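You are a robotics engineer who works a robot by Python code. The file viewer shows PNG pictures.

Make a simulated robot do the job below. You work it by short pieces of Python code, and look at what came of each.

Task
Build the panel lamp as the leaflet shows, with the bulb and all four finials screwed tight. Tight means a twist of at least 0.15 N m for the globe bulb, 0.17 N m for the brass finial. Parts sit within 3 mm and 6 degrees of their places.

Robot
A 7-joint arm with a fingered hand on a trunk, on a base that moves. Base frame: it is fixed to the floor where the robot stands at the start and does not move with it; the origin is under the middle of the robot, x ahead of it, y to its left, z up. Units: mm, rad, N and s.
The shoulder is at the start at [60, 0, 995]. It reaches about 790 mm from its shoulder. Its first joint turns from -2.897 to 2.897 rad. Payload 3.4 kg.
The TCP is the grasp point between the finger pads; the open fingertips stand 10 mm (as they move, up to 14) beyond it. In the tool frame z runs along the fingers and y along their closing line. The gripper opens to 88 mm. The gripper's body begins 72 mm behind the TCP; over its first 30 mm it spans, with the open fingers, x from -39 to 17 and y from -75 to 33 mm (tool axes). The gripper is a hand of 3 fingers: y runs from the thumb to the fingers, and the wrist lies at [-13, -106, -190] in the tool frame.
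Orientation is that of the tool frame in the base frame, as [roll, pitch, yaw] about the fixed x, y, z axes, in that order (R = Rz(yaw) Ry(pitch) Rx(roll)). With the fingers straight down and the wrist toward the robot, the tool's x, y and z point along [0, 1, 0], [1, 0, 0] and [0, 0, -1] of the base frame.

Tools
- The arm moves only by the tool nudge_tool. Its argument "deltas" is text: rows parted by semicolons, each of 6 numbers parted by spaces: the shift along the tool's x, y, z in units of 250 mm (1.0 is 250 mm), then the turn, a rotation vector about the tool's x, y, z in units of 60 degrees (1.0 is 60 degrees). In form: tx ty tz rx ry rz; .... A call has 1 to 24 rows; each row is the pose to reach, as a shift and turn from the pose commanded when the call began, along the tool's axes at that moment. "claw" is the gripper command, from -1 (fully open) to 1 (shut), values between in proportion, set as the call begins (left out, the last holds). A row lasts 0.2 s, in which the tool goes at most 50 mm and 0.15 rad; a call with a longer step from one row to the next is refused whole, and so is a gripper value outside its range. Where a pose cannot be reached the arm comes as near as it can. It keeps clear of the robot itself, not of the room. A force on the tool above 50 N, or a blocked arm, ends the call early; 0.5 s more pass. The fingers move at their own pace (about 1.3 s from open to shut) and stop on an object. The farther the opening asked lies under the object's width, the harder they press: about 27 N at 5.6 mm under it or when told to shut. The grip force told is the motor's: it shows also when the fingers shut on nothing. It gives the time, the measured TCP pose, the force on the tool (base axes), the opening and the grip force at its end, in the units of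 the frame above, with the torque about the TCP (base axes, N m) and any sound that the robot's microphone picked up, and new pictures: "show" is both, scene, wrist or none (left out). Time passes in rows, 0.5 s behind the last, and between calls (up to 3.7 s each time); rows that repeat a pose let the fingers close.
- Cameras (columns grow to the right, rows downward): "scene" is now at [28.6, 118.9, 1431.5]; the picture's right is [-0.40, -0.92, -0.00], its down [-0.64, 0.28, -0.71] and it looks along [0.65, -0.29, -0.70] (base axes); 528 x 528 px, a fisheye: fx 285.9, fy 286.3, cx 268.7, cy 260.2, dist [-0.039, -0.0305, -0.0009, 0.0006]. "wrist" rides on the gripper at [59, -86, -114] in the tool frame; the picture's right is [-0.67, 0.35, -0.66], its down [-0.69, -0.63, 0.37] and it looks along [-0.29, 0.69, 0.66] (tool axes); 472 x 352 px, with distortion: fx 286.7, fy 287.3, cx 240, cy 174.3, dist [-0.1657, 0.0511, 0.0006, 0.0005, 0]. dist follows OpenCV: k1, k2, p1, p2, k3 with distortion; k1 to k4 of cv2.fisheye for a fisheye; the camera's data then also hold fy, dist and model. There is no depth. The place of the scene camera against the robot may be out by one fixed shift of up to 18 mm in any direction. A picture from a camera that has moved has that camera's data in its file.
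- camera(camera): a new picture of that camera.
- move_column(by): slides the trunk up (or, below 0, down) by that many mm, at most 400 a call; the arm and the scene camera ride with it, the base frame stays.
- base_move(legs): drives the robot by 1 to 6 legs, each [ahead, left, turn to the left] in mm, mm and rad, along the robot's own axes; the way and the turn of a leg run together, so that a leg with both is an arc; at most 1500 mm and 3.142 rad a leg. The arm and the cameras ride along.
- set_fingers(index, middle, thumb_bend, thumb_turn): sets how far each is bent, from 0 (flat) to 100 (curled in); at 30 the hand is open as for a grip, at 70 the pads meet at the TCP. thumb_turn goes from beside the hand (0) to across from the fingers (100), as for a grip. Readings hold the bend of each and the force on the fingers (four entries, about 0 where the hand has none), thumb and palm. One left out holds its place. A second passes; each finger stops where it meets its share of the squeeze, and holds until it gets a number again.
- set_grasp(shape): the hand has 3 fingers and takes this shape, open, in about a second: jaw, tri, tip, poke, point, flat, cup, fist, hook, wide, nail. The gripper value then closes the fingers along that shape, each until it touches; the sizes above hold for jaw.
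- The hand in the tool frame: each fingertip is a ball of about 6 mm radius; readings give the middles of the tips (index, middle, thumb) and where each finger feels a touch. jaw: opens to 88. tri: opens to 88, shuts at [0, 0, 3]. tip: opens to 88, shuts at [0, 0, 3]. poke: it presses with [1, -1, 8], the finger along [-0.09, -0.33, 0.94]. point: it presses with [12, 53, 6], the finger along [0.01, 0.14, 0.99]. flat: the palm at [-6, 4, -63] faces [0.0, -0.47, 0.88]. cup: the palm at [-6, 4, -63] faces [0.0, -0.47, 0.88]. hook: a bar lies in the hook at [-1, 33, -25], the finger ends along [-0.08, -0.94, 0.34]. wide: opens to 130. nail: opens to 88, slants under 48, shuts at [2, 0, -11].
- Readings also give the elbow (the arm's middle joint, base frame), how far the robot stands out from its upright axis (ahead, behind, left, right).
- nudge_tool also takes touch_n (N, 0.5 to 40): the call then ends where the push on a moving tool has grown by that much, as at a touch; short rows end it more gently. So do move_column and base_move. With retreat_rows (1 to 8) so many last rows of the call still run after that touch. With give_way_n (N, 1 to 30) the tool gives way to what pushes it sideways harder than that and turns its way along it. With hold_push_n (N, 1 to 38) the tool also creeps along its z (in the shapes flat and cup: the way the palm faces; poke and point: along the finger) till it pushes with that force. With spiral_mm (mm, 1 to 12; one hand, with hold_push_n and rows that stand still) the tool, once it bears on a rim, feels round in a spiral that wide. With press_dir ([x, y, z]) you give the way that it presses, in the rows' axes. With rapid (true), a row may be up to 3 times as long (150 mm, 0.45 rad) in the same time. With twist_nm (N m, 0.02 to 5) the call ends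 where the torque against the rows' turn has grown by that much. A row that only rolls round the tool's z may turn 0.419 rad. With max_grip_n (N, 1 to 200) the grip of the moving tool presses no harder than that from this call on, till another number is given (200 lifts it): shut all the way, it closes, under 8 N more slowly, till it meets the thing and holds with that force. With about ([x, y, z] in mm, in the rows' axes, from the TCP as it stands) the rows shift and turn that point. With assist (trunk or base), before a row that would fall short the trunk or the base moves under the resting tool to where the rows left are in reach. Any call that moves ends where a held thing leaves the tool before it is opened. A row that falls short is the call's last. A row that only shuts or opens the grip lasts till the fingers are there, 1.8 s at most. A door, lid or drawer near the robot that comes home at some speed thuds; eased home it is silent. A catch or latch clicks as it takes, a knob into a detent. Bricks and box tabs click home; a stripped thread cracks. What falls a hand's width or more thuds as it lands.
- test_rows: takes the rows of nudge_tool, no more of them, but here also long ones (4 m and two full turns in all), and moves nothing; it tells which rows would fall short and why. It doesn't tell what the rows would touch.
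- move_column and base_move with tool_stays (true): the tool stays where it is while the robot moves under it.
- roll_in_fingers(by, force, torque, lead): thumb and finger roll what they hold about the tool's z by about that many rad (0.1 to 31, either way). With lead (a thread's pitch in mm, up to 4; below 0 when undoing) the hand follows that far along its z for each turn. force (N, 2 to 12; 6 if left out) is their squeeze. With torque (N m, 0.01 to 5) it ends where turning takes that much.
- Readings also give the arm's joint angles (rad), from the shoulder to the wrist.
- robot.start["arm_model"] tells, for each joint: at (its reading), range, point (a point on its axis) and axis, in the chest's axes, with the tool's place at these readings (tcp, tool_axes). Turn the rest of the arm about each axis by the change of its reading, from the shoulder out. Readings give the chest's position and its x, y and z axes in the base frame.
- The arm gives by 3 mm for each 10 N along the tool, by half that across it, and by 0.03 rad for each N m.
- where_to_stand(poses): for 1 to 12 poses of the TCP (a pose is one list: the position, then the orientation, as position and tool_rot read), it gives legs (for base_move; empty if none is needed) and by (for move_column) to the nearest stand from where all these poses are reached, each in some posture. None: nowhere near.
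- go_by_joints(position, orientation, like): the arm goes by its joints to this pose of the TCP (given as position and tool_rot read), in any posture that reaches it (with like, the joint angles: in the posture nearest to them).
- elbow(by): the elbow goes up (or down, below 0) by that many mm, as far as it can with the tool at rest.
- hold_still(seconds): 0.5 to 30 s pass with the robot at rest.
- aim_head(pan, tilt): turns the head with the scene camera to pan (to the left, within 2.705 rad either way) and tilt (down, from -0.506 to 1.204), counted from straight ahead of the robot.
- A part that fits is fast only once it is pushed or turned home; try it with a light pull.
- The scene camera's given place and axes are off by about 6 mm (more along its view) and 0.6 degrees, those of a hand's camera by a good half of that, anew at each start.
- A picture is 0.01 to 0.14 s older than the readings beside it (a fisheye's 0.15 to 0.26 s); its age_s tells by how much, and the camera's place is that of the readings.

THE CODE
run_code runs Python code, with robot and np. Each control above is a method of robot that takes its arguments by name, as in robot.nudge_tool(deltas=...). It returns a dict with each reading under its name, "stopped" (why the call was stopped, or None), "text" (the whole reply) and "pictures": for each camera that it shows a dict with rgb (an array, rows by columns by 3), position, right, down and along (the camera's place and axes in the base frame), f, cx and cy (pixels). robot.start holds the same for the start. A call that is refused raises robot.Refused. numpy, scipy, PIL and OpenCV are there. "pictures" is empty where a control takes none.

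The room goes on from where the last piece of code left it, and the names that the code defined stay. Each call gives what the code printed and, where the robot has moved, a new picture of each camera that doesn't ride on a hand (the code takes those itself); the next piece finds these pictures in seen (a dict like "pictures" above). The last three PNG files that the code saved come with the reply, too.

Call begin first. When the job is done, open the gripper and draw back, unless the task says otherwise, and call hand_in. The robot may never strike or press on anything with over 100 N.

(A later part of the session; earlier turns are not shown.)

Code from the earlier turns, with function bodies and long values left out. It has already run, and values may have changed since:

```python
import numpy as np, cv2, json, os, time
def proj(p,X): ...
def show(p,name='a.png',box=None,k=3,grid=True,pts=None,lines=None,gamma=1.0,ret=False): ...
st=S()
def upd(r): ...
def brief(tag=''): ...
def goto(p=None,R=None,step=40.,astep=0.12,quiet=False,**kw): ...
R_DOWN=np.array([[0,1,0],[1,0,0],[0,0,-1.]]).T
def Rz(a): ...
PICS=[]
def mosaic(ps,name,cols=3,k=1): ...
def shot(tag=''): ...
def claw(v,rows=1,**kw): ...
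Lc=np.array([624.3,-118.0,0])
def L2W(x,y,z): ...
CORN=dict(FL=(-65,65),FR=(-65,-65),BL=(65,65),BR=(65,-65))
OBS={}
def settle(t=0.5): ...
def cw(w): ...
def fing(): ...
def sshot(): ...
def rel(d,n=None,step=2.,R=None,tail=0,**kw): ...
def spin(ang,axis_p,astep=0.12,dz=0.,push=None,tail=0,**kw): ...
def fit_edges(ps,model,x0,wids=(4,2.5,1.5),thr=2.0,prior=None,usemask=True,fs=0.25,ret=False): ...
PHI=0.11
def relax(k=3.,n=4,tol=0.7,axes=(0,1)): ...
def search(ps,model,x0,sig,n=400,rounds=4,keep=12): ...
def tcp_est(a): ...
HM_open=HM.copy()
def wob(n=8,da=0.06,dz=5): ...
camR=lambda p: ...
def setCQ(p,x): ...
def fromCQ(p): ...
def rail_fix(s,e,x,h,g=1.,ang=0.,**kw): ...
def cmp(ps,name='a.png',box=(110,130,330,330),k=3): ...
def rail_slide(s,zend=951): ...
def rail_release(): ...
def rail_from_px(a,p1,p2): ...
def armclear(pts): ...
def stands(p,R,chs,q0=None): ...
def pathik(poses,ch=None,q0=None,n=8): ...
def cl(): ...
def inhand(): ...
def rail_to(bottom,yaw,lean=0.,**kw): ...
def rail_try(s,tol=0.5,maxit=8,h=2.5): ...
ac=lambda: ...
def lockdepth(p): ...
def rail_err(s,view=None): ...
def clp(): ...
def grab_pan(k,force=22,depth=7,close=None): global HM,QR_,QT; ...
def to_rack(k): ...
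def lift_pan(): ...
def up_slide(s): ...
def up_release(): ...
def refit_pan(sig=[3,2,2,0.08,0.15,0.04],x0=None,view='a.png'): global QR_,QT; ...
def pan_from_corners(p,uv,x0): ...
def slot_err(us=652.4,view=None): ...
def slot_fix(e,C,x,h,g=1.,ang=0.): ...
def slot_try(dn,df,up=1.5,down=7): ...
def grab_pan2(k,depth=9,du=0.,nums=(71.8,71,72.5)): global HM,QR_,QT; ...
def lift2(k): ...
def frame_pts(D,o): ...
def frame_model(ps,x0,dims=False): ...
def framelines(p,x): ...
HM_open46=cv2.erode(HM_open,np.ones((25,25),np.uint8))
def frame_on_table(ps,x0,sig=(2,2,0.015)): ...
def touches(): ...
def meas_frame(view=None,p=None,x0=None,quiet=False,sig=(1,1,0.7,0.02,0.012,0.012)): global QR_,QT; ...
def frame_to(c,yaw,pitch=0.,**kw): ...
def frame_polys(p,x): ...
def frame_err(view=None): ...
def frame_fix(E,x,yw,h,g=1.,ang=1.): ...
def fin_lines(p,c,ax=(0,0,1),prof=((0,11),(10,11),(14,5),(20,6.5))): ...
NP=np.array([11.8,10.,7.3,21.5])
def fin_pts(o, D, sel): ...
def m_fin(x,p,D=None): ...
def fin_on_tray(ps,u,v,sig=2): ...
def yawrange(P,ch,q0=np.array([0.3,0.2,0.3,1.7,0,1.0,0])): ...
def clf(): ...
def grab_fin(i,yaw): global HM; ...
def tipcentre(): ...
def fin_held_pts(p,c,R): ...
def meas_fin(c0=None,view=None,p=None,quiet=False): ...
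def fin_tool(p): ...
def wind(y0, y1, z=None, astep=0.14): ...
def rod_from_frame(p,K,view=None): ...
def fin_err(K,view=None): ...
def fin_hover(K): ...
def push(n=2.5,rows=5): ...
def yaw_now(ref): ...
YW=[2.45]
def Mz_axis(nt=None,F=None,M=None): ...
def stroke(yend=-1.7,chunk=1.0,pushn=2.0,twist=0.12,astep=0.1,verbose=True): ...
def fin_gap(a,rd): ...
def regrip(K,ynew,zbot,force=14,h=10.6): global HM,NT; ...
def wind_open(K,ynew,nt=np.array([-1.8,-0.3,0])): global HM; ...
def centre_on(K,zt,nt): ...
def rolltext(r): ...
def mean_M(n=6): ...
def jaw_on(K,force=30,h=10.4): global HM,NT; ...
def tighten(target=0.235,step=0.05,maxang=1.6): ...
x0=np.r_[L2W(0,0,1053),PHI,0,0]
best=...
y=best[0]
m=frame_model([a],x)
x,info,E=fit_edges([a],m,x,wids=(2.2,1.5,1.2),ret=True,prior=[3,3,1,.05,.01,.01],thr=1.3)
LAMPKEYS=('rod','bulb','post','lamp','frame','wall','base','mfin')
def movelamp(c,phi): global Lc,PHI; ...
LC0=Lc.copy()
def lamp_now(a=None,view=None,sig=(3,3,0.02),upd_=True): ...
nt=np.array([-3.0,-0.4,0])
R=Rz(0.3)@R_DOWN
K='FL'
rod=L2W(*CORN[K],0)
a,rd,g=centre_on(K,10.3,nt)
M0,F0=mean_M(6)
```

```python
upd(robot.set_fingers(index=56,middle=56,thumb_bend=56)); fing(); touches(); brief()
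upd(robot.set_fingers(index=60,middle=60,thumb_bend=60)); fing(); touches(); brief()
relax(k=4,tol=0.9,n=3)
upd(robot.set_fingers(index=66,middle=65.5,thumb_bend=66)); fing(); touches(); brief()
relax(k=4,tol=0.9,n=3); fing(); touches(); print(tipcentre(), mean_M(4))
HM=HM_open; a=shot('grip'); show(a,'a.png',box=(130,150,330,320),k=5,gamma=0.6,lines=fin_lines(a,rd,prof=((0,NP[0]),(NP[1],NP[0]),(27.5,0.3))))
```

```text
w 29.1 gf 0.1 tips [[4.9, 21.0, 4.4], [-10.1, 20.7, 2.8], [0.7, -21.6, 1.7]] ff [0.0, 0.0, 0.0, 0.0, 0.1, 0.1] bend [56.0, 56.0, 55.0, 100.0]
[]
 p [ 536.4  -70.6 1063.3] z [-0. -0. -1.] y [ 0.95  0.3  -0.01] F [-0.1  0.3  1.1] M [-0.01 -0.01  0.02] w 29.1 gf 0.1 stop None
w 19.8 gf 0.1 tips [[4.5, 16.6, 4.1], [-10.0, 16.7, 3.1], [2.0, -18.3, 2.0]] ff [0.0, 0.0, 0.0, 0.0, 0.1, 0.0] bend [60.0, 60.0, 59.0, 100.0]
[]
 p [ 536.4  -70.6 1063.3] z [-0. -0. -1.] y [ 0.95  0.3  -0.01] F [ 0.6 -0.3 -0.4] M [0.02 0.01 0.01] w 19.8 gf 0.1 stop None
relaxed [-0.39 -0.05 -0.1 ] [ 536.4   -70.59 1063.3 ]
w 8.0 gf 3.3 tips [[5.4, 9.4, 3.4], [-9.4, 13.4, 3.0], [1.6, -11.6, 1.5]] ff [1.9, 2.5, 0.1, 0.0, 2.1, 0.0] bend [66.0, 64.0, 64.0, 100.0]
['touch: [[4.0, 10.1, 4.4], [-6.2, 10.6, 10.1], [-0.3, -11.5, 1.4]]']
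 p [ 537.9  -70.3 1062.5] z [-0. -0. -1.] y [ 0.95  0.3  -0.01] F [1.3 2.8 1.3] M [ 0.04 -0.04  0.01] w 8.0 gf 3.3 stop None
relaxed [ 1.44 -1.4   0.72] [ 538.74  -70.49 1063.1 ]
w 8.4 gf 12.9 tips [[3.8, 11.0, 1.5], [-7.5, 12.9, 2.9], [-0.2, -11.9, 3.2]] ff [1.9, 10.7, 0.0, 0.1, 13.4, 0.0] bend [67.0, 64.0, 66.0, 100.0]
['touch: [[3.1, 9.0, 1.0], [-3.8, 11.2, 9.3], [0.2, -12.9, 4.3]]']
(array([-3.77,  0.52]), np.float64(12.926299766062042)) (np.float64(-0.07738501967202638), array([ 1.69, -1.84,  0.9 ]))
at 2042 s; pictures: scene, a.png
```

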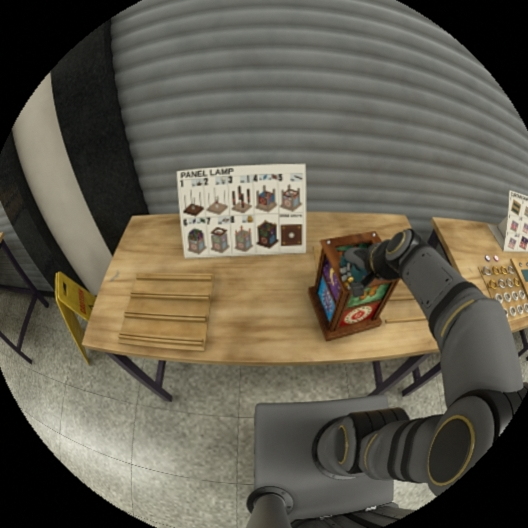

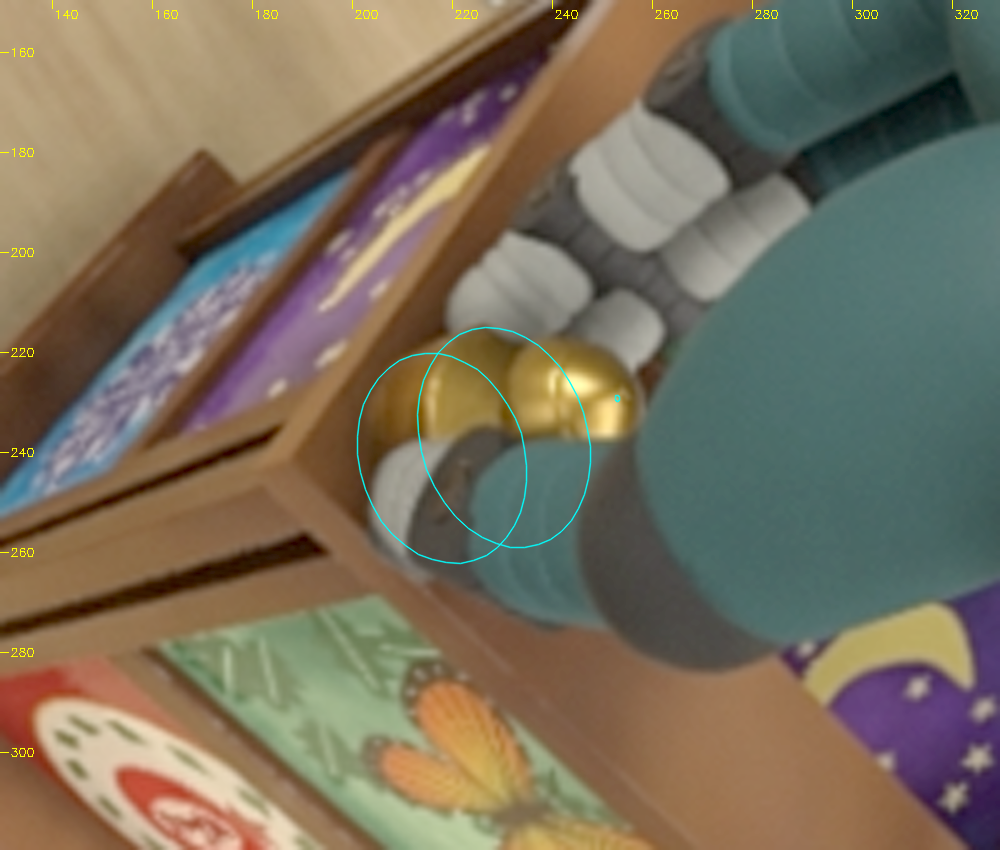

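```python
T_=np.array(st.r['fingertips']); W=tcp_est(a)+T_@a['tR'].T
pts=proj(a,W); print(pts)
circs=[]
for w_ in W:
    d=w_-a['position']; d/=np.linalg.norm(d); e1=np.cross(d,[0,0,1]); e1/=np.linalg.norm(e1); e2=np.cross(d,e1)
    circs.append(proj(a,np.array([w_+6*(np.cos(t)*e1+np.sin(t)*e2) for t in np.linspace(0,2*np.pi,30)])))
show(a,'a.png',box=(180,180,290,285),k=9,gamma=0.6,pts=pts,lines=circs)
ids=[p['id'] for p in PICS if p['tag'] in('fin held','fin')]; print(ids)
mosaic([show(PICS[i],box=(180,180,290,285),k=4,gamma=0.6,ret=True) for i in ids[:6]],'b.png',cols=3)
```

```text
[[229.22 211.63]
 [242.4  222.71]
 [215.61 249.6 ]]
[598, 599, 600, 601, 602, 603, 604, 605, 606, 607, 608, 609, 610, 611, 612]
at 2042 s; pictures: a.png, b.png
```

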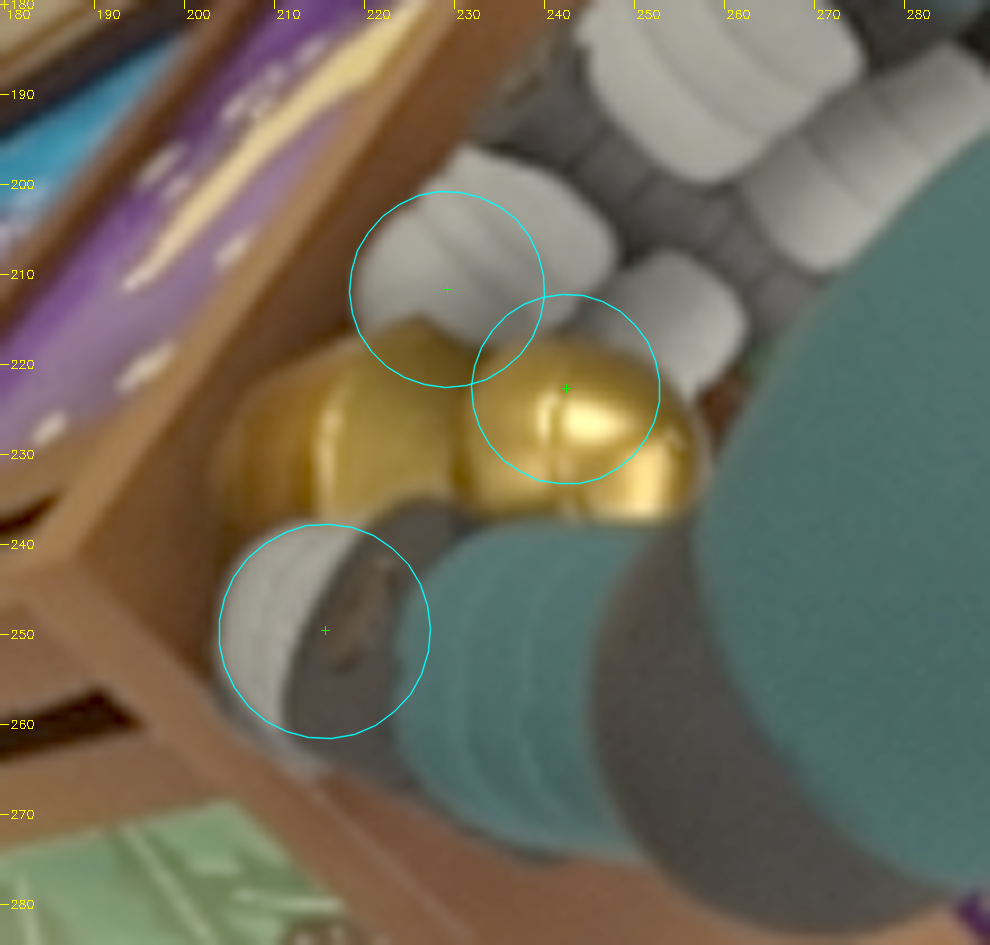

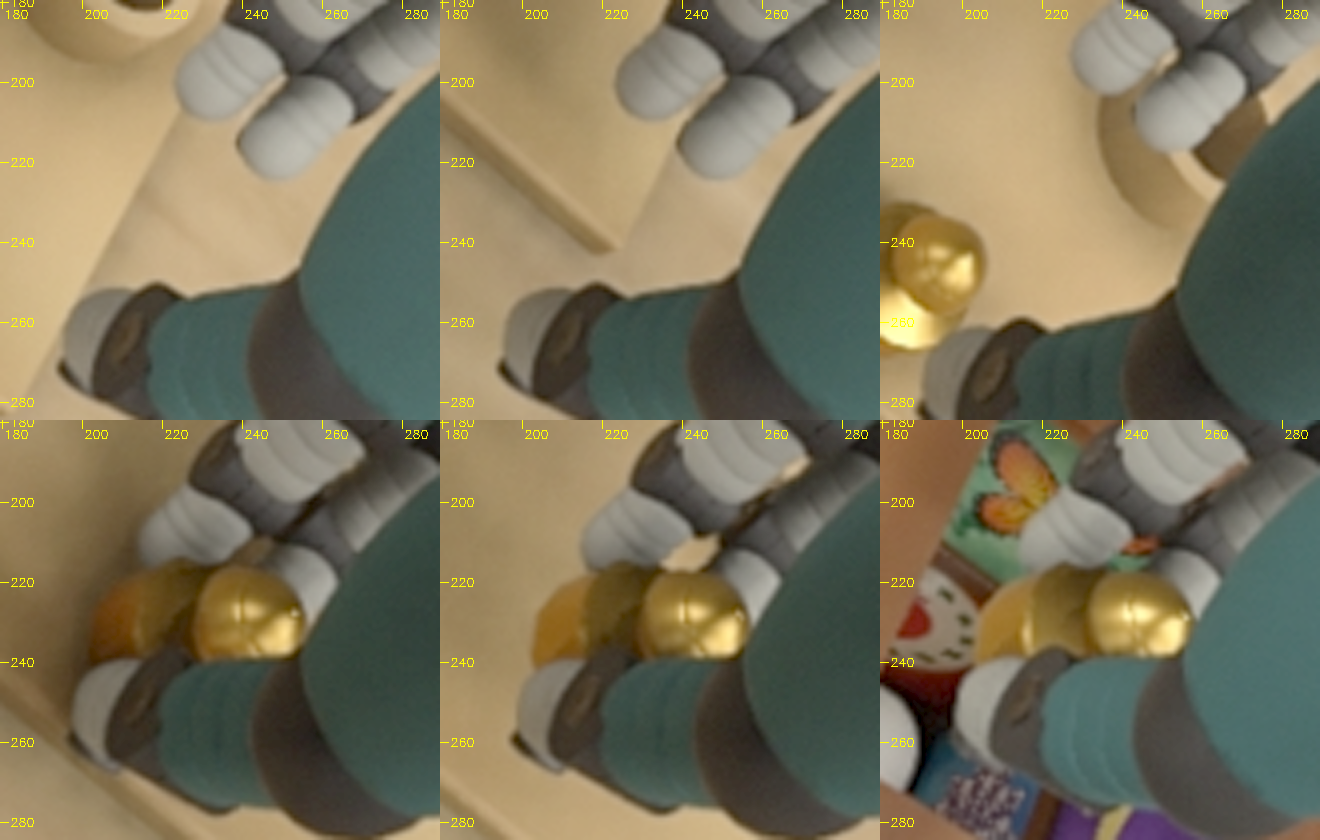

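```python
import re
def fld(t,k):
    m_=re.search(r'^'+k+r': (.*)$',t,re.M); return m_.group(1) if m_ else ''
last=None
for i,t in list(enumerate(st.log))[-330:]:
    if not t: continue
    w=fld(t,'grip_width'); 
    if not w: continue
    key=(round(float(w)/3),fld(t,'shape'),round(float(fld(t,'gripper_force') or 0)/5))
    if key!=last: print(i,fld(t,'clock'),fld(t,'shape'),'z',fld(t,'position').split(',')[-1],'w',w,'gf',fld(t,'gripper_force'),fld(t,'fingertips'),fld(t,'finger forces')[:32],fld(t,'touch'))
    last=key
```

```text
, 13.7, 0.0] [[4.1, 7.3, 4.4], [-10.2, 8.1, 4.2], [-0.6, -10.8, 3.2]]
1225 1806.5 fingers z  1065.0] w 10.4 gf 10.9 [[5.8, 8.7, 4.2], [-11.5, 13.0, 4.9], [-1.7, -14.5, 2.7]] [5.0, 7.5, 0.1, 0.0, 9.5, 0.1] [[4.1, 5.7, 4.5], [-10.7, 10.3, 7.1], [-2.1, -12.0, 2.6]]
1226 1807.5 fingers z  1064.7] w 10.0 gf 15.3 [[5.9, 9.4, 4.2], [-11.3, 12.9, 4.8], [0.2, -14.3, 2.1]] [5.7, 9.0, 0.0, 0.1, 15.2, 0.1] [[3.7, 6.4, 3.8], [-10.2, 9.9, 4.4], [-1.1, -10.3, 2.9]]
1238 1817.5 jaw z  1064.8] w 42.7 gf 0.0 [[5.4, 28.0, 2.8], [-9.7, 28.0, 3.3], [0.1, -27.9, 2.5]] [0.0, 0.0, 0.1, 0.0, 0.0, 0.1] 
1245 1831.3 jaw z  1066.0] w 15.6 gf 9.6 [[6.6, 11.8, 2.3], [-9.9, 13.0, 2.4], [0.1, -16.1, 3.5]] [4.5, 3.6, 0.0, 0.0, 9.2, 0.0] [[4.7, 9.0, 2.6], [-8.1, 10.1, 2.4], [-0.4, -11.6, 1.8]]
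1249 1835.9 jaw z  1065.6] w 15.6 gf 14.4 [[5.3, 12.7, 2.5], [-9.1, 13.5, 2.7], [0.3, -16.3, 3.5]] [5.5, 5.4, 0.0, 0.0, 10.1, 0.1] [[3.4, 9.2, 2.7], [-8.7, 9.5, 3.2], [-0.8, -12.1, 2.3]]
1250 1838.5 jaw z  1065.4] w 16.9 gf 10.5 [[5.3, 12.7, 2.5], [-10.6, 13.2, 2.8], [-0.2, -15.8, 1.5]] [4.7, 5.7, 0.0, 0.1, 9.0, 0.0] [[3.2, 9.9, 2.8], [-9.4, 8.8, 2.8], [-0.9, -11.8, 2.1]]
1251 1841.1 jaw z  1064.9] w 16.1 gf 14.5 [[5.3, 12.7, 2.5], [-8.7, 13.1, 2.4], [-0.2, -15.8, 1.5]] [7.8, 7.8, 0.0, 0.1, 12.2, 0.0] [[3.5, 10.4, 2.9], [-7.4, 10.3, 2.9], [-0.5, -11.5, 2.2]]
1254 1843.0 jaw z  1065.1] w 17.0 gf 9.9 [[5.3, 12.7, 2.5], [-8.7, 13.1, 2.4], [-0.2, -15.8, 1.5]] [4.0, 5.7, 0.0, 0.1, 9.2, 0.0] [[3.1, 9.8, 2.9], [-7.8, 10.4, 2.6], [-0.2, -12.4, 2.3]]
1255 1844.2 jaw z  1064.7] w 17.4 gf 13.8 [[3.3, 13.1, 3.2], [-8.7, 13.1, 2.4], [0.3, -14.5, 1.5]] [7.5, 7.3, 0.0, 0.1, 12.1, 0.0] [[3.3, 9.6, 3.5], [-8.7, 10.5, 3.2], [-1.4, -10.6, 1.1]]
1259 1849.2 jaw z  1065.4] w 16.3 gf 14.4 [[4.6, 12.2, 3.0], [-8.9, 13.6, 1.9], [-0.2, -15.2, 2.2]] [6.7, 7.2, 0.1, 0.0, 11.7, 0.0] [[3.7, 9.3, 3.0], [-7.6, 10.3, 2.5], [0.4, -11.0, 2.2]]
1260 1850.0 jaw z  1065.4] w 16.3 gf 9.3 [[4.6, 12.2, 3.0], [-8.9, 13.6, 1.9], [-0.2, -15.2, 2.2]] [5.5, 6.5, 0.1, 0.0, 10.1, 0.0] [[2.5, 9.0, 2.9], [-8.1, 10.3, 3.2], [-0.4, -10.9, 1.7]]
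1261 1852.0 jaw z  1065.1] w 41.5 gf 0.1 [[5.1, 27.4, 2.9], [-8.5, 27.4, 3.0], [0.1, -28.6, 3.2]] [0.0, 0.0, 0.0, 0.0, 0.1, 0.1] 
1268 1865.3 jaw z  1064.5] w 17.4 gf 11.3 [[5.3, 12.3, 2.8], [-8.8, 13.5, 3.1], [1.7, -16.1, 2.0]] [5.2, 4.5, 0.0, 0.0, 10.4, 0.0] [[4.0, 9.4, 3.5], [-8.3, 10.3, 2.7], [0.6, -11.1, 1.9]]
1274 1869.2 jaw z  1064.6] w 16.4 gf 11.2 [[5.3, 12.3, 2.8], [-9.5, 13.9, 4.4], [1.7, -16.1, 2.0]] [4.8, 4.9, 0.0, 0.1, 9.7, 0.0] [[4.0, 10.0, 2.5], [-7.6, 9.9, 3.8], [0.2, -11.2, 2.4]]
1275 1871.8 jaw z  1065.3] w 16.9 gf 11.2 [[5.3, 12.3, 2.8], [-9.5, 14.3, 3.4], [0.0, -14.8, 2.0]] [5.1, 5.3, 0.1, 0.0, 10.6, 0.0] [[2.8, 9.3, 3.6], [-8.3, 10.0, 3.2], [-0.4, -11.8, 2.0]]
1276 1874.4 jaw z  1062.8] w 16.4 gf 11.5 [[5.0, 12.0, 2.5], [-8.6, 12.5, 3.4], [0.0, -14.8, 2.0]] [5.7, 6.2, 0.1, 0.0, 10.9, 0.0] [[3.1, 8.6, 2.7], [-8.7, 10.2, 3.0], [-1.1, -10.4, 1.8]]
1277 1877.1 jaw z  1063.3] w 16.8 gf 16.5 [[5.8, 12.5, 2.7], [-9.8, 14.3, 3.1], [0.6, -13.9, 1.4]] [6.8, 7.4, 0.0, 0.1, 11.8, 0.0] [[4.1, 9.1, 2.0], [-7.6, 11.7, 3.8], [-0.6, -10.3, 2.3]]
1279 1878.4 jaw z  1063.5] w 15.8 gf 11.5 [[4.7, 12.8, 2.9], [-10.1, 14.4, 2.6], [0.6, -13.9, 1.4]] [5.5, 6.0, 0.0, 0.1, 9.3, 0.0] [[2.8, 9.6, 2.1], [-8.6, 10.1, 3.2], [-1.1, -10.9, 1.7]]
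1283 1884.3 jaw z  1062.9] w 41.9 gf 0.1 [[5.3, 27.4, 3.4], [-9.2, 27.0, 3.0], [1.2, -28.0, 4.0]] [0.0, 0.0, 0.1, 0.0, 0.1, 0.0] 
1290 1897.3 jaw z  1064.4] w 14.1 gf 16.0 [[5.6, 12.2, 3.6], [-9.6, 13.1, 2.8], [1.0, -15.0, 2.2]] [11.2, 5.1, 0.0, 0.0, 15.1, 0.1] [[3.7, 8.8, 4.0], [-8.5, 9.5, 3.0], [0.3, -10.8, 1.9]]
1312 1920.9 jaw z  1062.4] w 13.2 gf 15.7 [[3.8, 10.7, 3.5], [-10.4, 13.3, 3.0], [0.3, -13.1, 2.7]] [13.4, 8.2, 0.1, 0.0, 14.2, 0.0] [[3.0, 9.4, 3.3], [-8.9, 10.0, 3.2], [-1.0, -10.7, 3.3]]
1313 1923.2 jaw z  1062.4] w 43.6 gf 0.1 [[4.4, 27.2, 3.4], [-9.1, 27.0, 3.7], [0.0, -29.0, 2.1]] [0.7, 0.0, 0.1, 0.0, 0.1, 0.1] [[7.6, 29.3, 10.0], -, -]
1314 1924.6 jaw z  1065.8] w 43.5 gf 0.1 [[5.2, 26.9, 3.6], [-9.1, 27.0, 3.7], [0.0, -29.0, 2.1]] [0.0, 0.2, 0.1, 0.0, 0.0, 0.1] 
1319 1932.7 tip z  1073.4] w 75.2 gf 0.2 [[0.6, 49.6, 2.0], [-9.1, -3.3, -37.3], [-0.1, -48.6, 1.1]] [0.0, 0.1, 0.0, 0.1, 0.0, 0.0] 
1320 1935.3 tip z  1073.4] w 36.0 gf 0.1 [[0.1, 24.5, 4.1], [-8.3, -3.2, -39.4], [0.4, -24.7, 2.1]] [0.0, 0.1, 0.0, 0.1, 0.1, 0.0] 
1325 1960.8 tip z  1065.2] w 26.4 gf 0.0 [[6.0, 18.3, 3.1], [-8.2, -2.1, -42.8], [-5.7, -19.6, 1.9]] [0.0, 0.0, 0.0, 0.0, 0.1, 0.1] 
1329 1970.7 jaw z  1078.4] w 80.8 gf 0.1 [[4.3, 46.4, 2.9], [-9.2, 46.5, 3.8], [0.2, -48.6, 1.6]] [0.0, 0.0, 0.0, 0.1, 0.1, 0.0] 
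1330 1973.0 jaw z  1078.5] w 42.0 gf 0.0 [[5.3, 26.4, 3.2], [-8.9, 27.1, 2.9], [0.0, -27.8, 1.6]] [0.0, 0.0, 0.0, 0.0, 0.0, 0.1] 
1337 1981.1 jaw z  1061.2] w 10.7 gf 26.3 [[9.7, 3.9, 0.7], [-10.6, 11.6, 3.3], [3.2, -8.3, 0.7]] [10.8, 19.7, 0.0, 0.1, 17.6, 0.0 [[5.5, 5.3, 7.2], [-8.4, 10.7, 6.1], [1.0, -7.8, 4.6]]
1338 1982.0 jaw z  1063.9] w 5.2 gf 27.2 [[6.6, 3.6, 1.4], [-12.7, 9.4, 3.9], [4.8, -5.7, 0.8]] [12.6, 15.4, 0.0, 0.1, 19.0, 0.0 [[4.3, 3.9, 6.8], [-12.5, 10.1, 6.4], [0.8, -7.9, 7.2]]
1339 1983.3 jaw z  1064.4] w 0.0 gf 5.4 [[4.1, -5.0, -1.3], [-9.0, -2.9, 0.1], [10.7, 14.5, -7.5]] [0.1, 0.0, 0.0, 0.0, 0.0, 0.1] 
1340 1983.9 jaw z  1063.9] w 0.0 gf 7.5 [[3.4, -3.0, 1.1], [-9.2, 0.3, 1.2], [12.4, 15.0, -7.1]] [0.0, 0.1, 0.1, 0.1, 0.0, 0.0] 
1341 1985.4 jaw z  1064.2] w 0.0 gf 20.2 [[4.1, -4.2, -0.7], [-9.1, -4.0, -0.2], [12.0, 16.3, -8.3]] [0.0, 0.7, 0.0, 0.0, 0.0, 0.1] [-, [-6.6, -9.9, -0.3], -]
1342 1986.8 jaw z  1064.2] w 0.0 gf 27.1 [[3.5, -6.6, -0.7], [-9.4, -6.0, -0.6], [11.4, 16.3, -8.1]] [3.6, 2.9, 0.1, 0.0, 0.0, 0.0] [[4.5, -1.6, -8.0], [-6.8, -9.8, 0.2], -]
1347 1990.8 jaw z  1064.2] w 0.0 gf 27.6 [[4.6, -6.1, 0.1], [-9.5, -4.9, -0.4], [11.4, 16.3, -8.1]] [0.0, 4.1, 0.1, 0.0, 0.0, 0.0] [-, [-8.1, -9.0, 0.7], -]
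1348 1991.5 jaw z  1064.0] w 0.0 gf 27.0 [[4.6, -6.1, 0.1], [-8.7, -6.0, -0.1], [11.4, 16.3, -8.1]] [0.0, 2.9, 0.0, 0.0, 0.1, 0.0] [-, [-7.6, -9.0, -0.1], -]
1349 1992.5 jaw z  1063.7] w 0.0 gf 27.5 [[4.6, -6.1, 0.1], [-8.7, -6.0, -0.1], [11.4, 16.3, -8.1]] [0.0, 3.6, 0.0, 0.0, 0.0, 0.0] [-, [-8.5, -10.2, 0.2], -]
1350 1993.1 jaw z  1063.7] w 0.0 gf 26.9 [[4.6, -6.1, 0.1], [-8.7, -6.0, -0.1], [11.4, 16.3, -8.1]] [0.0, 3.6, 0.1, 0.0, 0.0, 0.0] [-, [-8.9, -9.9, 0.5], -]
1368 2007.3 jaw z  1063.5] w 0.0 gf 27.6 [[4.6, -6.1, 0.1], [-9.8, -6.2, -0.8], [11.4, 16.3, -8.1]] [0.0, 2.6, 0.1, 0.0, 0.0, 0.0] [-, [-10.1, -10.1, -1.2], -]
1369 2008.3 jaw z  1062.3] w 0.0 gf 27.2 [[4.6, -6.1, 0.1], [-9.0, -6.9, -1.4], [11.4, 16.3, -8.1]] [0.1, 2.5, 0.0, 0.1, 0.0, 0.0] [-, [-10.8, -10.2, -0.8], -]
1375 2013.1 jaw z  1063.5] w 0.0 gf 27.5 [[4.6, -6.1, 0.1], [-7.5, -9.0, -1.3], [11.4, 16.3, -8.1]] [0.1, 1.8, 0.1, 0.1, 0.0, 0.0] [-, [-12.1, -10.6, 1.0], -]
1376 2013.6 jaw z  1063.8] w 0.0 gf 27.3 [[4.6, -6.1, 0.1], [-7.5, -9.0, -1.3], [11.4, 16.3, -8.1]] [0.1, 1.8, 0.0, 0.0, 0.0, 0.1] [-, [-11.9, -11.5, 0.7], -]
1380 2021.3 jaw z  1102.8] w 41.9 gf 0.0 [[4.2, 27.1, 3.6], [-10.0, 27.8, 2.8], [-0.1, -28.9, 2.0]] [0.1, 0.0, 0.1, 0.0, 0.0, 0.0] 
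1392 2031.4 fingers z  1063.3] w 29.1 gf 0.1 [[4.9, 21.0, 4.4], [-10.1, 20.7, 2.8], [0.7, -21.6, 1.7]] [0.0, 0.0, 0.0, 0.0, 0.1, 0.1] 
1393 2032.3 fingers z  1063.3] w 19.8 gf 0.1 [[4.5, 16.6, 4.1], [-10.0, 16.7, 3.1], [2.0, -18.3, 2.0]] [0.0, 0.0, 0.0, 0.0, 0.1, 0.0] 
1395 2034.3 fingers z  1062.5] w 8.0 gf 3.3 [[5.4, 9.4, 3.4], [-9.4, 13.4, 3.0], [1.6, -11.6, 1.5]] [1.9, 2.5, 0.1, 0.0, 2.1, 0.0] [[4.0, 10.1, 4.4], [-6.2, 10.6, 10.1], [-0.3, -11.5, 1.4]]
1398 2036.8 fingers z  1062.5] w 8.9 gf 8.6 [[3.9, 12.0, 3.0], [-8.5, 14.5, 3.2], [0.0, -11.9, 0.7]] [4.1, 6.2, 0.0, 0.0, 6.6, 0.0] [[6.1, 10.4, 6.7], [-4.5, 11.6, 8.3], [-1.6, -10.6, -0.6]]
1399 2038.5 fingers z  1063.1] w 8.5 gf 12.7 [[2.2, 10.6, 1.5], [-7.5, 13.1, 2.4], [-0.2, -11.9, 3.2]] [2.0, 10.4, 0.0, 0.1, 13.5, 0.0] [[3.3, 8.9, 0.2], [-4.0, 10.7, 9.3], [-0.2, -12.4, 4.2]]
at 2042 s; pictures: none, as the robot has not moved
```

```python
for i in (1325,1326,1327,1328):
    t=st.log[i]
    if t and 'roll' in t: print(i,[l for l in t.split('\n') if 'roll' in l or 'stop' in l])
claw(cw(42),rows=5,max_grip_n=15); fing(); HM=HM_open46
nt=np.array([-2.0,-0.5,0]); rel([0,0,3],n=2,tail=1); lamp_now()
a,rd,g=centre_on(K,11.2,nt); print(st.p,tcp_est(a),rd, 'axis in tool',a['tR'].T@(rd-tcp_est(a)))
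show(a,'a.png',box=(130,150,330,320),k=5,gamma=0.6,lines=fin_lines(a,rd,prof=((0,NP[0]),(NP[1],NP[0]),(27.5,0.3))))
```

```text
1325 ['fingers rolled: 6.231']
1327 ['fingers rolled: 1.414', 'stopped: the twist at the wrist rose to the torque asked for']
w 43.4 gf 0.0 tips [[4.9, 26.5, 3.1], [-8.4, 27.6, 2.7], [0.0, -28.0, 2.9]] ff [0.0, 0.0, 0.1, 0.0, 0.1, 0.0] bend [51.0, 50.0, 52.0, 100.0]
lamp [ 615.1 -121.5] 0.2445 (88, 0.2) score 8.17 moved [-1.19  0.89] 0.018
rod FL [ 536.99  -74.31 1052.48    0.24] off [ 0.69 -0.14 -0.52] (68, 0.14)
   gap (0.15, (25, 0.32))
rod FL [ 538.13  -74.59 1053.84    0.24] off [ 1.84 -0.43  0.84] (69, 0.12)
   gap (-0.04, (23, 0.32))
[ 538.48  -72.22 1066.4 ] [ 537.93  -72.12 1065.61] [ 538.13  -74.59 1053.84] axis in tool [-2.4  -0.46 11.79]
at 2045 s; pictures: scene, a.png
```

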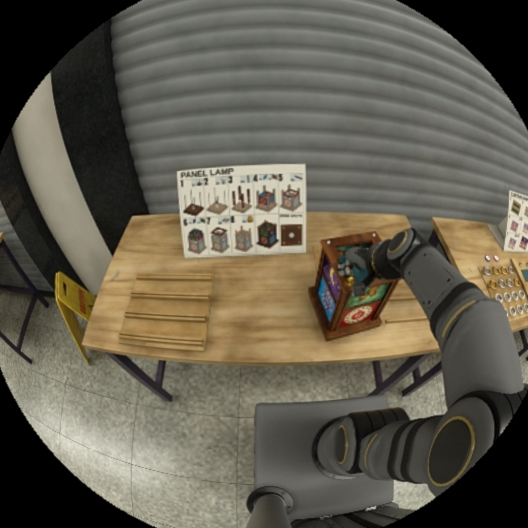

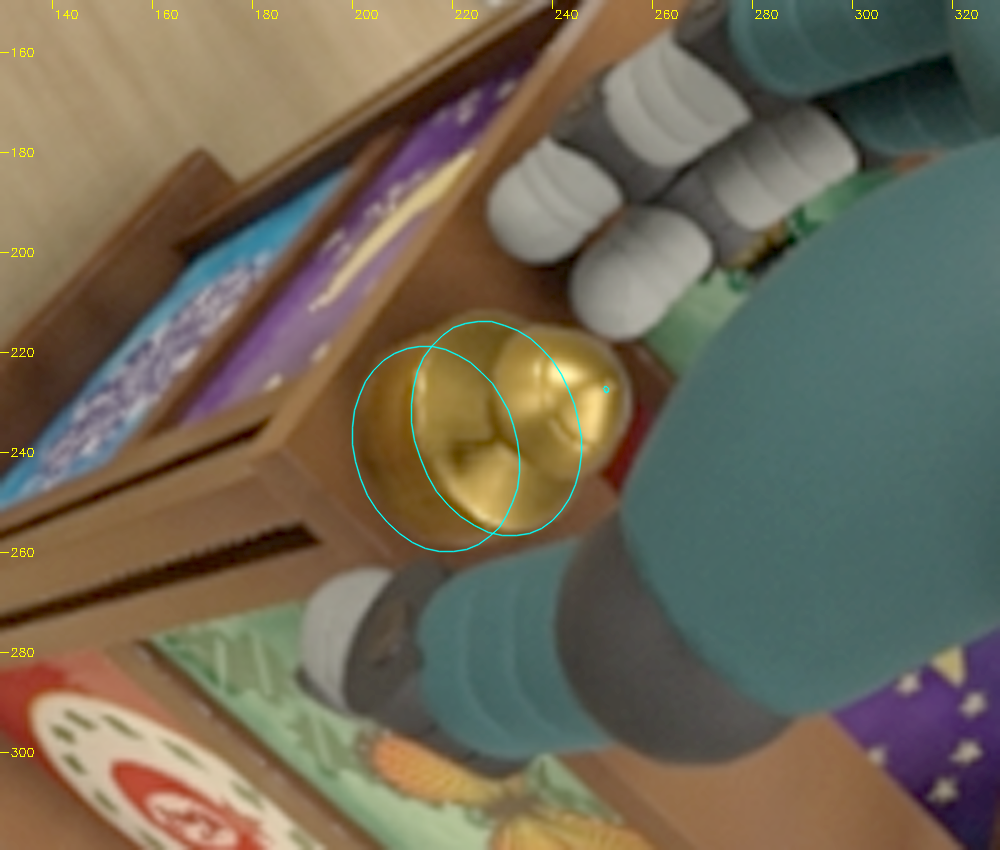

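```python
r=rel([0,0,-6],step=0.5,touch_n=1.5); brief(); touches(); zt=st.p[2]
rel([0,0,1.8],n=1,tail=2); brief(); touches()
a=shot('rod'); rd,_=rod_from_frame(a,K); print('axis in tool',a['tR'].T@(rd-tcp_est(a)))
```

```text
p [ 537.8  -69.9 1062.7] z [-0.01 -0.   -1.  ] y [ 0.95  0.3  -0.01] F [0.2 0.5 1.3] M [ 0.02 -0.05  0.  ] w 43.2 gf 0.2 stop stopped in row 7: the force on the tool changed by as much as was asked; the commanded pose now lies on the row's line, as far along as the tool got
['touch: [[7.7, 28.3, 9.9], -, -]']
 p [ 536.5  -71.1 1064.5] z [-0.01 -0.   -1.  ] y [ 0.95  0.3  -0.01] F [0.3 0.4 0.6] M [-0.    0.01  0.02] w 43.6 gf 0.1 stop None
[]
rod FL [ 537.    -74.07 1053.13    0.24] off [0.71 0.09 0.13] (69, 0.13)
axis in tool [-2.27 -0.28 11.09]
at 2048 s; pictures: scene
```

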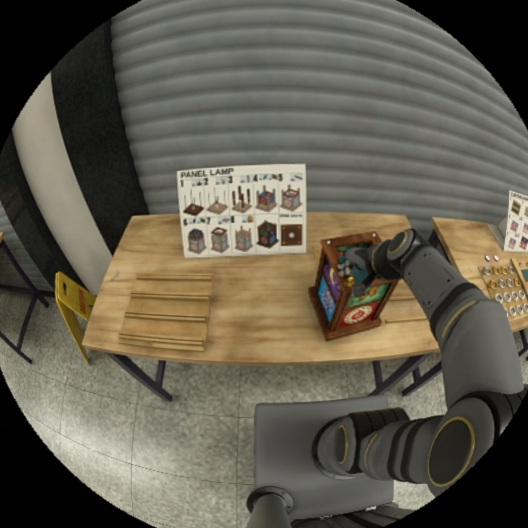

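```python
M0,F0=mean_M(4); print('zero',M0,F0)
claw(cw(8),rows=8,max_grip_n=15); HM=HM_open; fing(); touches(); brief()
for i in range(3):
    upd(robot.hold_still(seconds=0.5)); fing(); touches(); print(st.F,st.M,tipcentre())
```

```text
zero -0.008747664564223608 [ 0.19  0.32 -0.05]
w 15.7 gf 10.5 tips [[4.5, 13.0, 3.3], [-9.3, 15.0, 3.5], [0.6, -14.8, 2.2]] ff [6.1, 4.0, 0.0, 0.0, 8.7, 0.1] bend [64.0, 63.0, 62.0, 100.0]
['touch: [[3.9, 10.2, 2.8], [-6.9, 9.9, 2.6], [-1.1, -11.3, 1.2]]']
 p [ 536.7  -70.9 1064.2] z [-0.01 -0.   -1.  ] y [ 0.95  0.3  -0.01] F [ 1.3  0.7 -0.2] M [ 0.01 -0.05 -0.04] w 15.7 gf 10.5 stop None
w 15.6 gf 10.3 tips [[4.5, 13.0, 3.3], [-9.3, 15.0, 3.5], [0.6, -14.8, 2.2]] ff [6.2, 4.1, 0.0, 0.0, 8.7, 0.0] bend [63.0, 63.0, 62.0, 100.0]
['touch: [[4.3, 9.5, 3.2], [-6.4, 9.8, 2.6], [-1.4, -11.7, 1.1]]']
[1.22 1.48 0.1 ] [ 0.02 -0.05 -0.02] (array([-4.42,  0.08]), np.float64(15.700878873426538))
w 15.6 gf 10.8 tips [[4.5, 13.0, 3.3], [-9.3, 15.0, 3.5], [0.6, -14.8, 2.2]] ff [6.4, 4.1, 0.0, 0.1, 8.6, 0.1] bend [63.0, 63.0, 62.0, 100.0]
['touch: [[3.7, 9.7, 2.6], [-6.7, 9.6, 3.0], [-0.6, -11.3, 1.4]]']
[0.81 1.96 0.3 ] [ 0.   -0.01 -0.02] (array([-4.42,  0.08]), np.float64(15.700878873426538))
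w 15.6 gf 10.8 tips [[4.5, 13.0, 3.3], [-9.3, 15.0, 3.5], [0.6, -14.8, 2.2]] ff [6.3, 4.1, 0.0, 0.0, 8.5, 0.1] bend [63.0, 63.0, 62.0, 100.0]
['touch: [[4.4, 10.3, 3.2], [-6.4, 9.5, 3.6], [-1.9, -12.4, 1.3]]']
[ 1.38  1.11 -0.4 ] [ 0.04 -0.05 -0.05] (array([-4.42,  0.08]), np.float64(15.700878873426538))
at 2054 s; pictures: scene
```

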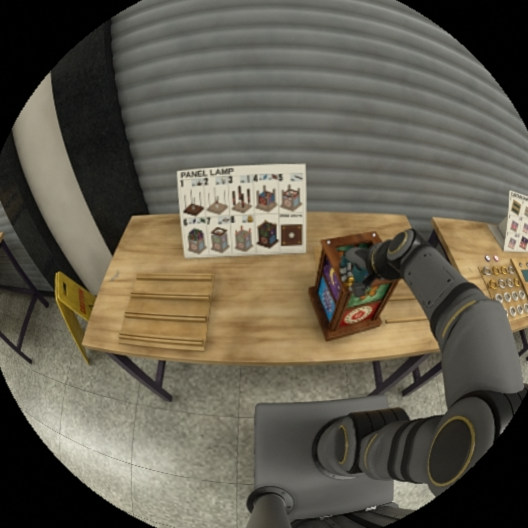

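```python
NT=np.array([-2.5,-0.3,0])
def tighten(target=0.235,step=0.06,maxang=0.6,wmin=10.5,M0=0.,verbose=True):
    tot=0; m=0
    while tot<maxang-1e-6:
        ax=st.p+st.R@[NT[0],NT[1],0]; r=spin(-step,ax,astep=0.03,tail=1); tot+=step; YW[0]=yaw_now(YW[0])
        m=Mz_axis()-M0
        if m>target-0.08: m=(m+3*(mean_M(3)[0]-M0))/4
        if verbose: print('%.2f yaw %.2f z %.1f Mz %.3f'%(tot,YW[0],st.p[2],m),'F',st.F,'w',st.w,'gf',st.r['gripper_force'],np.array(st.r['finger forces'])[[0,1,4]],st.r['fingertips'],fld(st.r['text'],'touch') if st.w<13 else '',st.r.get('stopped') or '',st.r.get('sound',''))
        if st.w<wmin or st.r['finger forces'][4]<3: print('GRIP DOUBTFUL'); break
        if m>target or st.r.get('sound'): break
        if np.hypot(*st.F[:2])>2.8: relax(k=5,tol=1.5,n=1)
    return m
relax(k=4,tol=1.0,n=2)
tighten(maxang=0.48)
```

```text
relaxed [1.24 1.4  0.03] [ 536.64  -70.92 1064.3 ]
0.06 yaw 0.24 z 1064.5 Mz 0.011 F [-0.36  0.61  0.5 ] w 15.5 gf 10.8 [5.7 3.5 9. ] [[5.5, 12.4, 3.2], [-9.3, 15.0, 3.5], [-0.2, -16.6, 1.8]]   
0.12 yaw 0.19 z 1064.5 Mz 0.013 F [-1.26  1.21 -0.3 ] w 15.4 gf 9.9 [5.8 3.9 9.1] [[5.5, 12.4, 3.2], [-9.3, 15.0, 3.5], [-1.2, -15.8, 2.1]]   
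0.18 yaw 0.13 z 1064.2 Mz 0.052 F [-0.9  1.9 -0.2] w 16.3 gf 15.5 [ 8.1  5.1 11.9] [[5.1, 10.4, 3.0], [-9.3, 15.0, 3.5], [-0.1, -14.6, 1.8]]   
0.24 yaw 0.06 z 1064.2 Mz 0.060 F [0.15 1.47 0.2 ] w 15.8 gf 14.6 [ 8.7  5.8 12.1] [[4.4, 12.5, 2.7], [-9.3, 15.0, 3.5], [-0.1, -14.6, 1.8]]   
0.30 yaw 0.01 z 1064.1 Mz 0.096 F [1.74 1.81 0.5 ] w 15.8 gf 15.3 [ 9.1  5.9 12.8] [[4.4, 12.5, 2.7], [-9.3, 15.0, 3.5], [-0.1, -14.6, 1.8]]   
0.36 yaw -0.06 z 1063.6 Mz 0.073 F [-0.77  1.85 -0.2 ] w 15.8 gf 14.4 [ 8.9  5.2 13.3] [[4.4, 12.5, 2.7], [-9.3, 15.0, 3.5], [0.0, -14.7, 2.4]]   
0.42 yaw -0.11 z 1063.6 Mz 0.073 F [-0.37  2.98 -1.1 ] w 15.8 gf 15.0 [ 8.7  5.4 13.7] [[4.4, 12.5, 2.7], [-9.3, 15.0, 3.5], [0.0, -14.7, 2.4]]   
relaxed [-0.25  1.78 -0.04] [ 539.08  -70.02 1064.6 ]
0.48 yaw -0.18 z 1064.4 Mz 0.067 F [ 2.15  3.17 -0.5 ] w 16.0 gf 15.7 [ 8.6  6.8 12.7] [[5.9, 10.7, 2.4], [-9.3, 15.0, 3.5], [0.5, -14.9, 2.2]]   
relaxed [1.87 3.76 0.04] [ 538.42  -68.67 1063.8 ]
at 2067 s; pictures: scene
```

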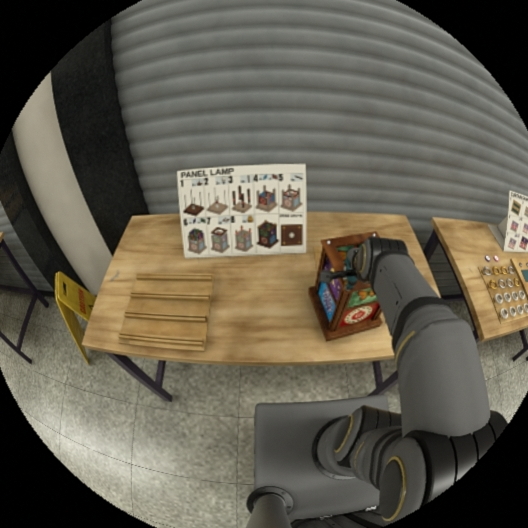

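```python
relax(k=3,tol=1.0,n=4); print(mean_M(4)); fing(); touches()
a=shot('grip'); lamp_now(a); rd,_=rod_from_frame(a,K); print('axis in tool',a['tR'].T@(rd-tcp_est(a)))
show(a,'a.png',box=(180,180,290,285),k=9,gamma=0.6)
```

```text
relaxed [0.79 0.32 0.22] [ 539.24  -69.09 1064.5 ]
(np.float64(0.04381188740779492), array([ 0.54,  0.14, -0.2 ]))
w 16.1 gf 10.1 tips [[5.9, 10.7, 2.4], [-9.3, 15.0, 3.5], [-0.3, -14.6, 1.2]] ff [4.4, 5.8, 0.0, 0.0, 8.4, 0.0] bend [65.0, 63.0, 62.0, 100.0]
['touch: [[3.0, 7.9, 1.5], [-8.8, 10.3, 2.8], [-0.8, -11.0, 0.6]]']
lamp [ 615.9  -123.44] 0.2224 (176, 0.22) score 6.82 moved [ 0.8  -1.95] -0.022
rod FL [ 537.    -74.4  1053.8     0.23] off [-1.16 -0.02  0.8 ] (118, 0.22)
axis in tool [-5.56 -0.87 10.45]
at 2073 s; pictures: scene, a.png
```

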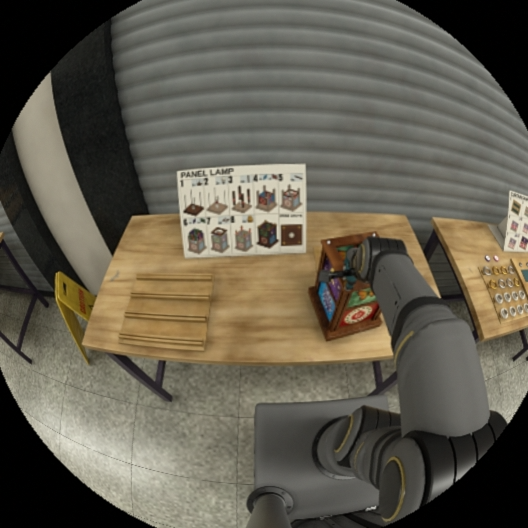

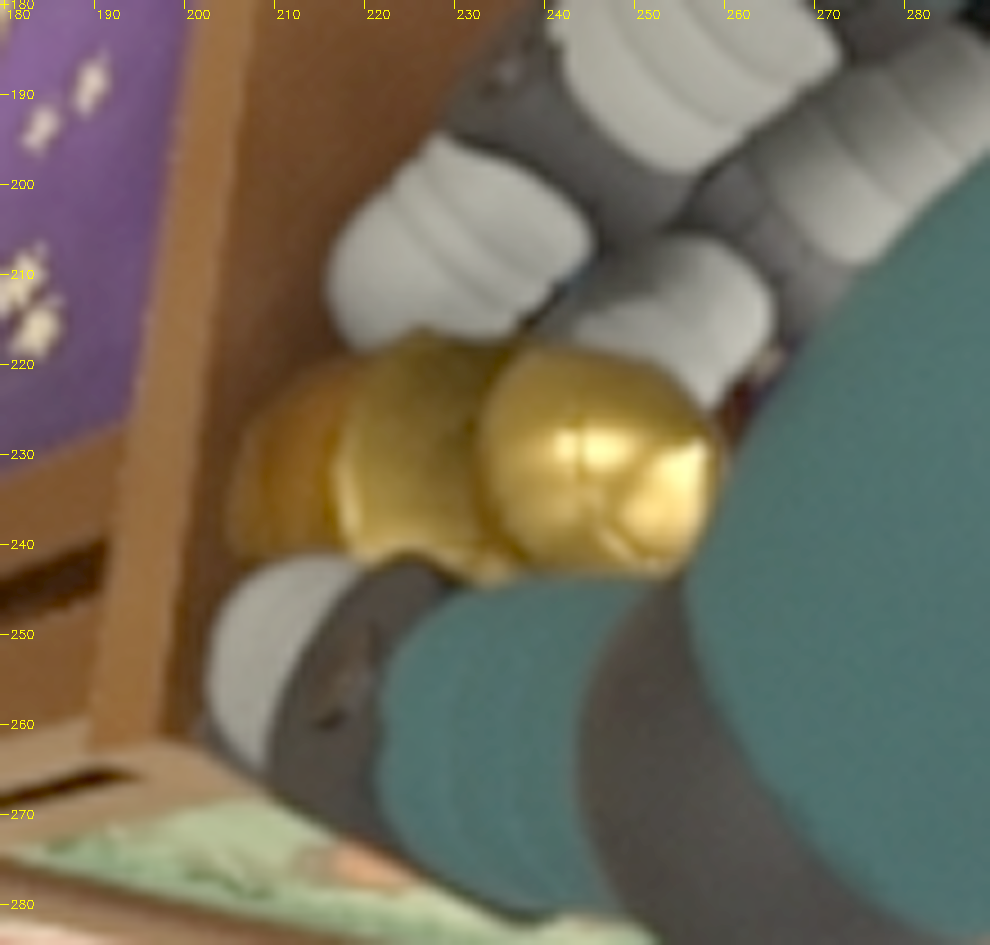

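```python
print(tipcentre()); NT=np.array([-4.8,-0.7,0])
for i in range(6):
    ax=st.p+st.R@[NT[0],NT[1],0]; r=spin(-0.12,ax,astep=0.04); YW[0]=yaw_now(YW[0]); m1=Mz_axis(); m,F=mean_M(3)
    print('yaw %.2f z %.1f Mz %.3f then %.3f'%(YW[0],st.p[2],m1,m),F,'w',st.w,'gf',st.r['gripper_force'],np.array(st.r['finger forces'])[[0,1,4]],st.r['fingertips'],fld(st.r['text'],'touch'),st.r.get('sound',''))
    if st.w<11 or m>0.22 or np.hypot(*F[:2])>3.2: break
a=shot('grip'); show(a,'a.png',box=(180,180,290,285),k=9,gamma=0.6)
```

```text
(array([-5.32,  0.04]), np.float64(15.47868122913615))
yaw -0.30 z 1064.4 Mz 0.104 then 0.099 [-1.38  1.49  0.07] w 16.0 gf 14.6 [ 6.8  6.5 13.3] [[5.9, 10.7, 2.4], [-10.4, 14.6, 3.2], [-0.3, -14.6, 1.2]] [[2.9, 8.1, 2.4], [-8.9, 10.8, 1.8], [-0.8, -11.1, 1.3]] 
yaw -0.42 z 1062.9 Mz 0.139 then 0.118 [0.06 1.94 0.13] w 15.9 gf 15.2 [ 7.2  7.5 12.4] [[5.9, 10.7, 2.4], [-10.4, 14.6, 3.2], [-0.4, -15.2, 2.0]] [[3.2, 8.8, 1.6], [-9.4, 11.0, 1.8], [-0.9, -10.8, 0.7]] 
yaw -0.53 z 1062.2 Mz 0.106 then 0.103 [0.83 3.05 0.27] w 16.2 gf 15.0 [ 7.9  6.8 13.1] [[5.9, 10.7, 2.4], [-10.1, 15.0, 2.6], [-0.4, -15.5, 2.3]] [[2.5, 8.1, 1.9], [-8.5, 10.8, 2.0], [-1.1, -10.7, 0.1]] 
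yaw -0.65 z 1062.2 Mz 0.162 then 0.136 [1.24 2.83 0.23] w 16.0 gf 14.5 [ 8.   7.1 13.1] [[5.9, 10.7, 2.4], [-10.3, 15.6, 3.0], [-0.4, -15.0, 1.5]] [[3.9, 8.0, 0.8], [-9.0, 11.3, 2.0], [-1.0, -10.4, 2.3]] 
yaw -0.78 z 1062.6 Mz 0.201 then 0.152 [0.96 2.89 0.03] w 16.1 gf 15.0 [ 6.4  7.4 13. ] [[5.9, 10.7, 2.4], [-8.3, 14.9, 2.9], [-1.6, -14.0, 1.9]] [[2.8, 7.7, 2.2], [-8.3, 10.7, 2.6], [-1.3, -11.1, 1.7]] 
yaw -0.90 z 1066.8 Mz 0.038 then -0.012 [ 7.67 -0.82  1.2 ] w 9.1 gf 0.6 [0.  2.2 9.9] [[4.9, 7.1, 3.1], [-11.0, 11.4, 4.0], [5.9, -2.9, 0.4]] [-, [-10.4, 8.2, 3.1], [1.7, -6.1, 2.4]]
at 2089 s; pictures: scene, a.png
```

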